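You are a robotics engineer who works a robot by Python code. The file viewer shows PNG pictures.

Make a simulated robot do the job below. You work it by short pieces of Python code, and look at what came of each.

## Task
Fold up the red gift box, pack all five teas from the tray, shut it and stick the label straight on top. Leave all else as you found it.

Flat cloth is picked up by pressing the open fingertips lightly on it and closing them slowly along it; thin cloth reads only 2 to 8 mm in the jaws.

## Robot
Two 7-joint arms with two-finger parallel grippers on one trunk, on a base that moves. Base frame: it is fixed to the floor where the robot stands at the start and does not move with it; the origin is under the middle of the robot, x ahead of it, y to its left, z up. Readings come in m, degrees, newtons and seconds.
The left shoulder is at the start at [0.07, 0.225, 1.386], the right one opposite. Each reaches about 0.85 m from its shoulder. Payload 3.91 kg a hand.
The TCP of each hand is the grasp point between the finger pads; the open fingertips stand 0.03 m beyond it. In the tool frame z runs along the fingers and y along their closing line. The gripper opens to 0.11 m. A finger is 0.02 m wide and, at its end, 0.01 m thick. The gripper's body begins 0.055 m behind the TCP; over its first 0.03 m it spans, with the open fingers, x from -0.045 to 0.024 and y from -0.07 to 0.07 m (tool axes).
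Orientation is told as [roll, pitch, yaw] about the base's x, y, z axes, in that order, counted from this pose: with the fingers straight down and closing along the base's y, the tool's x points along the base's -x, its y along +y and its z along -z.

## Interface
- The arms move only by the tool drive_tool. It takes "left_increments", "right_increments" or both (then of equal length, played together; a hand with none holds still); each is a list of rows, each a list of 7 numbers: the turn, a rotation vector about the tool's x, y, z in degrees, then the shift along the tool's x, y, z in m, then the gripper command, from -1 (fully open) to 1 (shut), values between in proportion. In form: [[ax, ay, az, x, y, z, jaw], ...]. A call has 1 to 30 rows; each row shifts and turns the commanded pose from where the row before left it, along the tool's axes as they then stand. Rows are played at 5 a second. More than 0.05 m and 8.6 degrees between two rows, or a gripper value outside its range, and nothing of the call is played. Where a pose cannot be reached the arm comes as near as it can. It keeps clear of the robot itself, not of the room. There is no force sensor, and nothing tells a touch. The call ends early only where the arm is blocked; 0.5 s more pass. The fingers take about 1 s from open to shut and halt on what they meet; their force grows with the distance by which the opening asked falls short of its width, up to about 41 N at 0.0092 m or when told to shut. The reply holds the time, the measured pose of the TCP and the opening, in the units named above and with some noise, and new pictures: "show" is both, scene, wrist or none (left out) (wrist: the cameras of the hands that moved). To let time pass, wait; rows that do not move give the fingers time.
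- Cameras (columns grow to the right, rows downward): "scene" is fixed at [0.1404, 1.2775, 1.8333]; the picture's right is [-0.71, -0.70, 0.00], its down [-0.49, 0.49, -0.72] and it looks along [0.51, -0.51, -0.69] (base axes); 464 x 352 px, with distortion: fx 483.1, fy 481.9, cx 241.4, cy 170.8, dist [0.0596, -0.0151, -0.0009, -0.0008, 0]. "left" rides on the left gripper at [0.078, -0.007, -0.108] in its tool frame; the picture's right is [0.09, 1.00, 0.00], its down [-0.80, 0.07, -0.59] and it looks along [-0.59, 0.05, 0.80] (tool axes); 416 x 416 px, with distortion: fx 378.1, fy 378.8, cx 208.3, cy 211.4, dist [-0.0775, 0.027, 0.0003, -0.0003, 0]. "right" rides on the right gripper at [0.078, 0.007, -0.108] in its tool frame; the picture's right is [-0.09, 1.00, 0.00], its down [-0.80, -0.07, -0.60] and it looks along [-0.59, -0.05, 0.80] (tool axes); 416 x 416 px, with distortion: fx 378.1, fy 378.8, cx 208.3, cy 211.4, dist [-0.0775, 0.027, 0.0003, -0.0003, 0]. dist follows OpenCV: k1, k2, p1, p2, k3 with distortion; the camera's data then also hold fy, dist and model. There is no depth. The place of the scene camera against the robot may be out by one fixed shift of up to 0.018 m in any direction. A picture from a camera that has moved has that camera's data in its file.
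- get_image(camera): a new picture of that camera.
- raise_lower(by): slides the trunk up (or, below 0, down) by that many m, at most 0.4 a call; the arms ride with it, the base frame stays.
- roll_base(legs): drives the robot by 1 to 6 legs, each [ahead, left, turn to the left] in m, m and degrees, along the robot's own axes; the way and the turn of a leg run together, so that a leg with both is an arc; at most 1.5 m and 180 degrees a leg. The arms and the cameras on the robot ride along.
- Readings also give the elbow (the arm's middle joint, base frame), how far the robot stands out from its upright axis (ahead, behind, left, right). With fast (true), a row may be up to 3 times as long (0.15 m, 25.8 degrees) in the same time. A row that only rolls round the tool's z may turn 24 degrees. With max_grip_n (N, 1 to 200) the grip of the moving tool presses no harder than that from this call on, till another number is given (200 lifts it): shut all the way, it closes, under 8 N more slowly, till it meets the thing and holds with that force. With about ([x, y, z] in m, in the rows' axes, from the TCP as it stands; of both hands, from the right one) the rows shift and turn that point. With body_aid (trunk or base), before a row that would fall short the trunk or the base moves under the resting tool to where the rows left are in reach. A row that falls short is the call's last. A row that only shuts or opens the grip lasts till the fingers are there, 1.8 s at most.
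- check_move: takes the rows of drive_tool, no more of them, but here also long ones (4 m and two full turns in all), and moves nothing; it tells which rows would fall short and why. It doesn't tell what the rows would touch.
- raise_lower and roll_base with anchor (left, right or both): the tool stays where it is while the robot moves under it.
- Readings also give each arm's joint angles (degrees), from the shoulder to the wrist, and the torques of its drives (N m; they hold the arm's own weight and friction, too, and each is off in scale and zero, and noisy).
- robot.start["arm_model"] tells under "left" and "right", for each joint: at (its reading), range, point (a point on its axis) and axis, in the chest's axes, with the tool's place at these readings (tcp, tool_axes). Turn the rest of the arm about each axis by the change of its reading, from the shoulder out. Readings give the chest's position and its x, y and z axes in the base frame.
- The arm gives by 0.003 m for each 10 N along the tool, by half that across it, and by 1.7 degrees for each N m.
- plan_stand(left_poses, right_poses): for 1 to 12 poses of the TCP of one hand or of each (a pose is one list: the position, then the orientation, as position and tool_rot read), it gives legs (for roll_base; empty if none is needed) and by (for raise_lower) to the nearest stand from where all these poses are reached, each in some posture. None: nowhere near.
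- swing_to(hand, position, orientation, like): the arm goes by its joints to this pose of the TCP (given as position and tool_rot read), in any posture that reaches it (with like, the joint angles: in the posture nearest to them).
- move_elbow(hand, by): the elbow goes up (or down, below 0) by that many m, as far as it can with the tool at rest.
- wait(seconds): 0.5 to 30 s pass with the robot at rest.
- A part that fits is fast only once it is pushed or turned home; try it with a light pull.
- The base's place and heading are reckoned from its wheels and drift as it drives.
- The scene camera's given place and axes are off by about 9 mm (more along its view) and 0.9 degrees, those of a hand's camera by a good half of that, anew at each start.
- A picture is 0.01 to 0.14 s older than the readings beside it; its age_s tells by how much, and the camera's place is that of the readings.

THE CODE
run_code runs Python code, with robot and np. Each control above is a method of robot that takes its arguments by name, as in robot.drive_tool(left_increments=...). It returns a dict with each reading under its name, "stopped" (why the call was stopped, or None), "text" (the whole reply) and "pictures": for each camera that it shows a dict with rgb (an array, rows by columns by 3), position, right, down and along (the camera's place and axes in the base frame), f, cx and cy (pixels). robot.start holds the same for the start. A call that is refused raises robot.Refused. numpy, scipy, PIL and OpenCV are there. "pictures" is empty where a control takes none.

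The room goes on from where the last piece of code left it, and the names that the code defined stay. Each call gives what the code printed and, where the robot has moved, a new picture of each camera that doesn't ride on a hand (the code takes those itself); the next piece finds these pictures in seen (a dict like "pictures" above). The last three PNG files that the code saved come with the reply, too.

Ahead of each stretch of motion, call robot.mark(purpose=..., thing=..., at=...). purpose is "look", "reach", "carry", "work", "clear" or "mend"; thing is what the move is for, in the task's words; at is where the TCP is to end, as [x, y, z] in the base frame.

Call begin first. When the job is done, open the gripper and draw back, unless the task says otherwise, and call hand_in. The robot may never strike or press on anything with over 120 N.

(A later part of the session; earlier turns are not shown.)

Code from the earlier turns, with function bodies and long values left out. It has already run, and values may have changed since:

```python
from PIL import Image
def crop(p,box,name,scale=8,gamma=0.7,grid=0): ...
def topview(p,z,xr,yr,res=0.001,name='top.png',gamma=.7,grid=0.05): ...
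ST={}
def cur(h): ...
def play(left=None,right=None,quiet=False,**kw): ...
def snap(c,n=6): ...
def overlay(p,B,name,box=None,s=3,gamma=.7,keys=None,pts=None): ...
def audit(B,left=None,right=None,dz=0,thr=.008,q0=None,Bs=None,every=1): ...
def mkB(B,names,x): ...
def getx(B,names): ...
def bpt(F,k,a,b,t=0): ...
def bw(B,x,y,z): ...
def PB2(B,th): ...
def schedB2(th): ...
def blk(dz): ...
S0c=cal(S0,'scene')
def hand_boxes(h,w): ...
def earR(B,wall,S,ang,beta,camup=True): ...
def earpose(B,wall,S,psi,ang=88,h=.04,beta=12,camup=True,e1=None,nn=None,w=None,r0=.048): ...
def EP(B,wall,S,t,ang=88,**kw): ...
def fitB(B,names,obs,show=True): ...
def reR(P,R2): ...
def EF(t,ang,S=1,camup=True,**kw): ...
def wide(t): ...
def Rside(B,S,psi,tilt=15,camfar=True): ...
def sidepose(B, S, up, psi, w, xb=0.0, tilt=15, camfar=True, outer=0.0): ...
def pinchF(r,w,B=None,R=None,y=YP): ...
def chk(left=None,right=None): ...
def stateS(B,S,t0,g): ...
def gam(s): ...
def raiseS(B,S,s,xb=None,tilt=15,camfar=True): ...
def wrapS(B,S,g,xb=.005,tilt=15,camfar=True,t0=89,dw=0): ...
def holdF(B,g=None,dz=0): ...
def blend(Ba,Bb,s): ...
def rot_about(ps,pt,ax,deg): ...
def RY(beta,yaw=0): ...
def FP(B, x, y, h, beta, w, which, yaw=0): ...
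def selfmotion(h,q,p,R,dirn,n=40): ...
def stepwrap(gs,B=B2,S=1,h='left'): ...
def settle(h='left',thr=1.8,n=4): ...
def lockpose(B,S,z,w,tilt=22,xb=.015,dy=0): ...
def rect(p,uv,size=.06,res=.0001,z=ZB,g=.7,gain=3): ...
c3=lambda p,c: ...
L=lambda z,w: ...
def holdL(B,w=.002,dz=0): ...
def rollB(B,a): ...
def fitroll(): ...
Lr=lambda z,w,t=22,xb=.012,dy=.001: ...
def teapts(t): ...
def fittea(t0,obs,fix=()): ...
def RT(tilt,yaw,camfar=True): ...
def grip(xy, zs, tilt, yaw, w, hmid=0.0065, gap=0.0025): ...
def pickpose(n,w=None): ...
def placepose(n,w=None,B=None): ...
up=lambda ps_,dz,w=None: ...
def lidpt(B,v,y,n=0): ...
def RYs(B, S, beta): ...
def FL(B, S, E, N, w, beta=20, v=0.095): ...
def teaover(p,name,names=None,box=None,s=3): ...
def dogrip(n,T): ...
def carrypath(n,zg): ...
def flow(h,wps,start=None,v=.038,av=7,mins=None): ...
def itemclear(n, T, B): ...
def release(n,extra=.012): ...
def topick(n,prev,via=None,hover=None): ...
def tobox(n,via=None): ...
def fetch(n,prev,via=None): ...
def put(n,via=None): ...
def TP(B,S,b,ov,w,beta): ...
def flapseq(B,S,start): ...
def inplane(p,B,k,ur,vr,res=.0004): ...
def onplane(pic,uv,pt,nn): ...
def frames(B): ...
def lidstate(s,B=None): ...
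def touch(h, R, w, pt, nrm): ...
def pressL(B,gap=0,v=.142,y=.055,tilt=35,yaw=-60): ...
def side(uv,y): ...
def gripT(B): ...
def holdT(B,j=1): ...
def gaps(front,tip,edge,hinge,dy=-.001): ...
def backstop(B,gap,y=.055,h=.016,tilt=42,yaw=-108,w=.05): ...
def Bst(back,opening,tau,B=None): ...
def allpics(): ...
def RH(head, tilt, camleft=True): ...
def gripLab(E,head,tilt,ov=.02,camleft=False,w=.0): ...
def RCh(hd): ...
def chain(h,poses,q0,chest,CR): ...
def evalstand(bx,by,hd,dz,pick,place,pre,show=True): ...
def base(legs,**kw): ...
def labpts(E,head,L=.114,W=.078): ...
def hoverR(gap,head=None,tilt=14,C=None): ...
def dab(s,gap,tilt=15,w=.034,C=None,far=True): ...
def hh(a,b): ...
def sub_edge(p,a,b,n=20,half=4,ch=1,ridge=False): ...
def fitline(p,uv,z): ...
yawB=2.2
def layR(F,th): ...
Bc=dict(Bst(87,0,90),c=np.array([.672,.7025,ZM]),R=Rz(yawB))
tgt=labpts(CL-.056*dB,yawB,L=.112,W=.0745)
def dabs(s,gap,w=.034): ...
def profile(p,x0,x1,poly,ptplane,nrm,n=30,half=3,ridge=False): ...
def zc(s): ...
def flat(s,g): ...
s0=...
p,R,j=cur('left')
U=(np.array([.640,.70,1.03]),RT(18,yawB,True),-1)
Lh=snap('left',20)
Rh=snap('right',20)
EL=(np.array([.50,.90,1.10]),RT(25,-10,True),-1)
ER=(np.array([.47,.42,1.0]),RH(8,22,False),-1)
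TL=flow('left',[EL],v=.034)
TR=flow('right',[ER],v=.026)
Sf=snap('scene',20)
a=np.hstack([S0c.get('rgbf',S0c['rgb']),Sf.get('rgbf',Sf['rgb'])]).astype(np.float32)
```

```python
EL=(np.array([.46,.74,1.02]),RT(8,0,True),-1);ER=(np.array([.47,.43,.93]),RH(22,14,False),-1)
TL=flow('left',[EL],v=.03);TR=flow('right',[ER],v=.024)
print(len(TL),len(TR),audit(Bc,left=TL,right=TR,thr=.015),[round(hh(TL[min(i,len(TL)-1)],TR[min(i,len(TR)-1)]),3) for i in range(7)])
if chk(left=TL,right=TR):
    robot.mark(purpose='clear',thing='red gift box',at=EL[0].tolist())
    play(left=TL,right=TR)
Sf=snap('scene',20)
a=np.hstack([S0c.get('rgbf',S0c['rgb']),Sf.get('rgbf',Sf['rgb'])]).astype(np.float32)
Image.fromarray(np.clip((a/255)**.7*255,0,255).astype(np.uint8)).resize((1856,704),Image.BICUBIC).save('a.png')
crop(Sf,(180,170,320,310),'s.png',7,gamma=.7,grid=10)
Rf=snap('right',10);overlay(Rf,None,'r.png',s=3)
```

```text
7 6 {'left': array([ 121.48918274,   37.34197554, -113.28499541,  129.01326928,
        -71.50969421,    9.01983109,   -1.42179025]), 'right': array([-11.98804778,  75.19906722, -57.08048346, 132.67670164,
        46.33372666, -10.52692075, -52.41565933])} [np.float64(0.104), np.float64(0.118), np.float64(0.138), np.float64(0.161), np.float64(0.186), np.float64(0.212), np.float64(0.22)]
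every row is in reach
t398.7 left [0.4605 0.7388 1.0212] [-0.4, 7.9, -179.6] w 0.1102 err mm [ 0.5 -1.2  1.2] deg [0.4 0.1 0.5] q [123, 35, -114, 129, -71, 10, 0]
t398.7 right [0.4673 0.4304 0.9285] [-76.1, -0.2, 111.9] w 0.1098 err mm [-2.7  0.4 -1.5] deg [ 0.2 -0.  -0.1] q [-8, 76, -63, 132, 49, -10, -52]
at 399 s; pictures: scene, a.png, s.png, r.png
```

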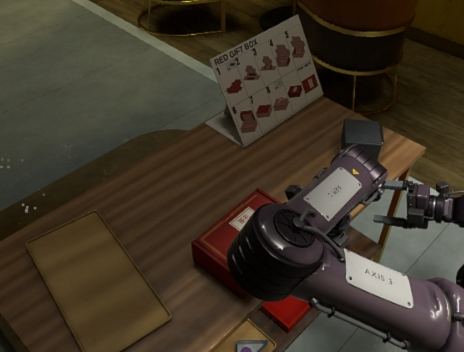

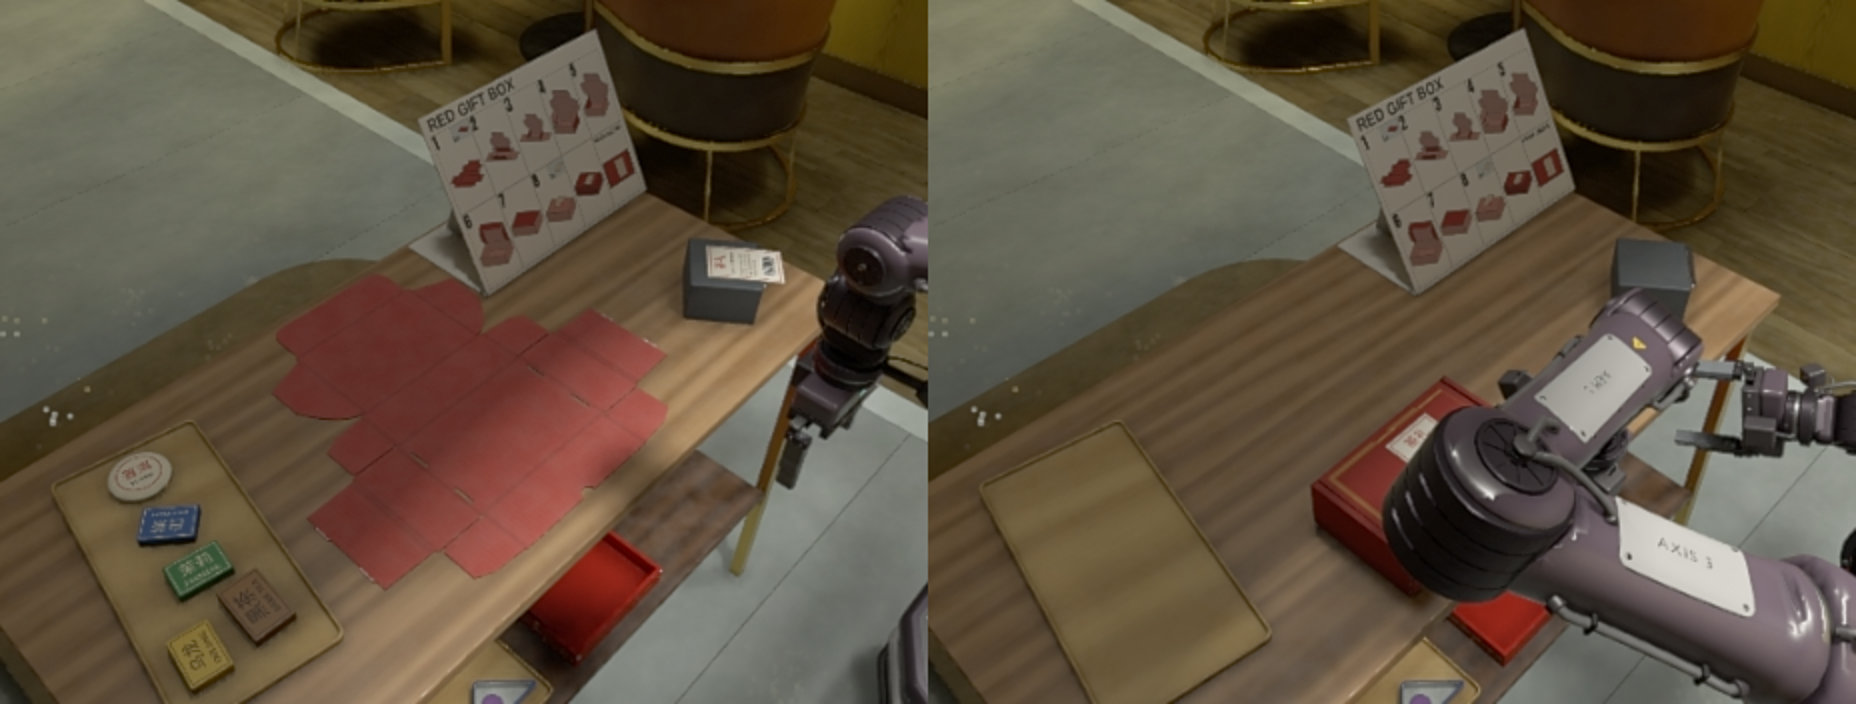

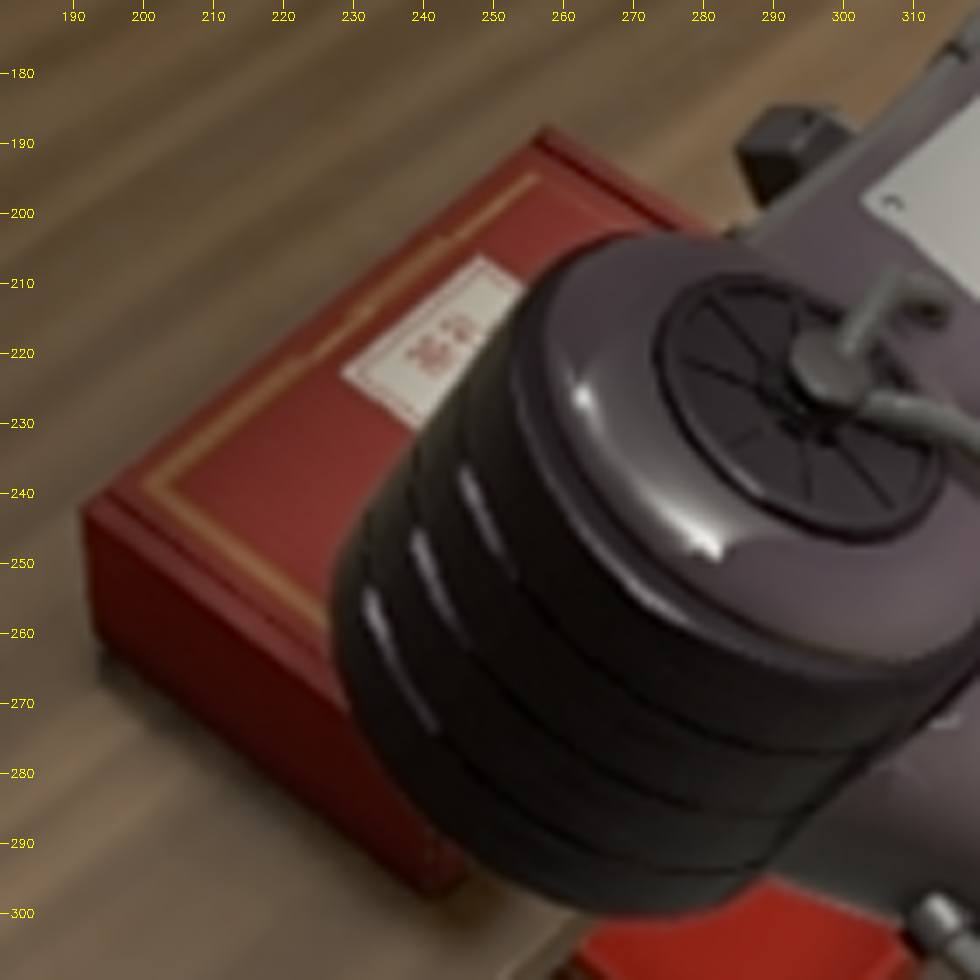

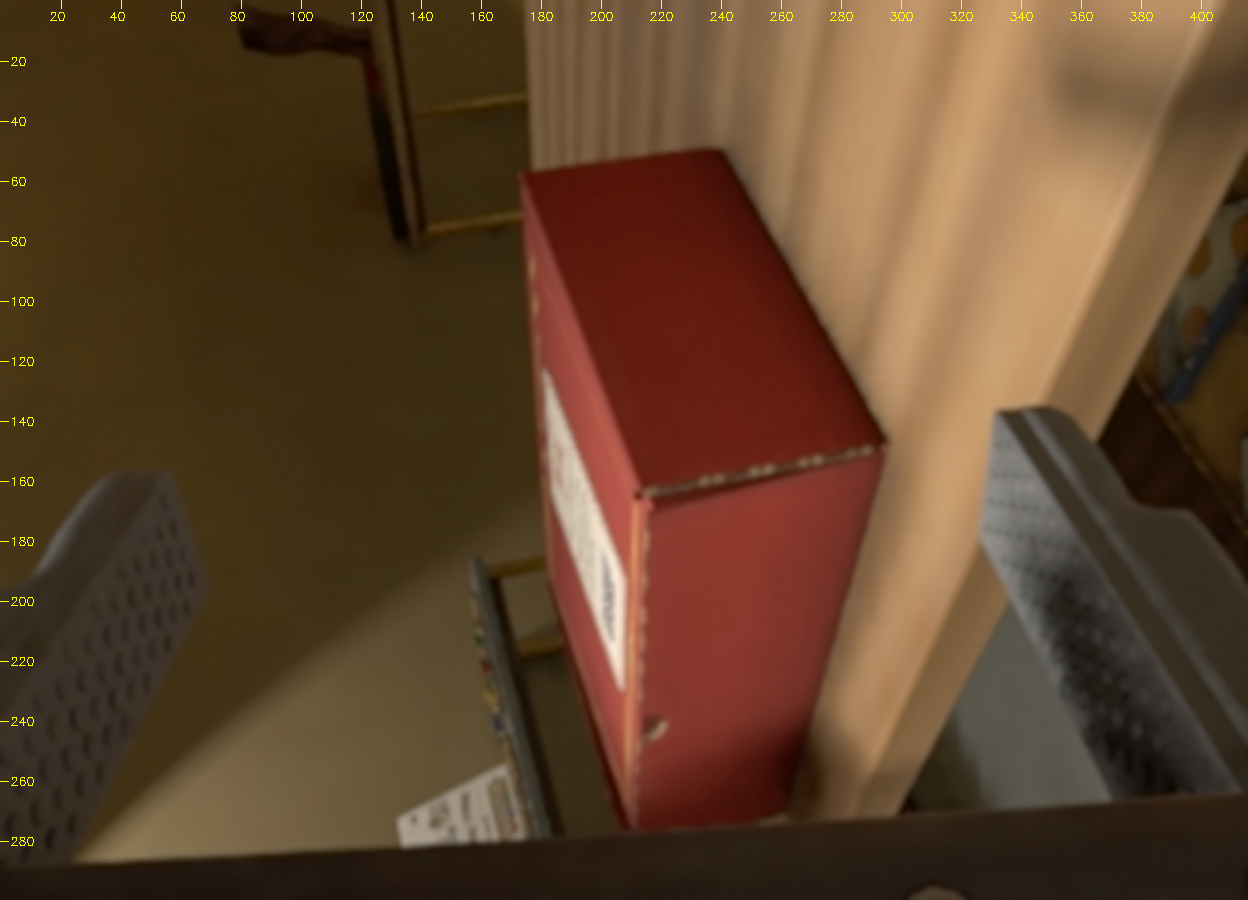

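Request:
hand_in()

```text
Handed in.
```

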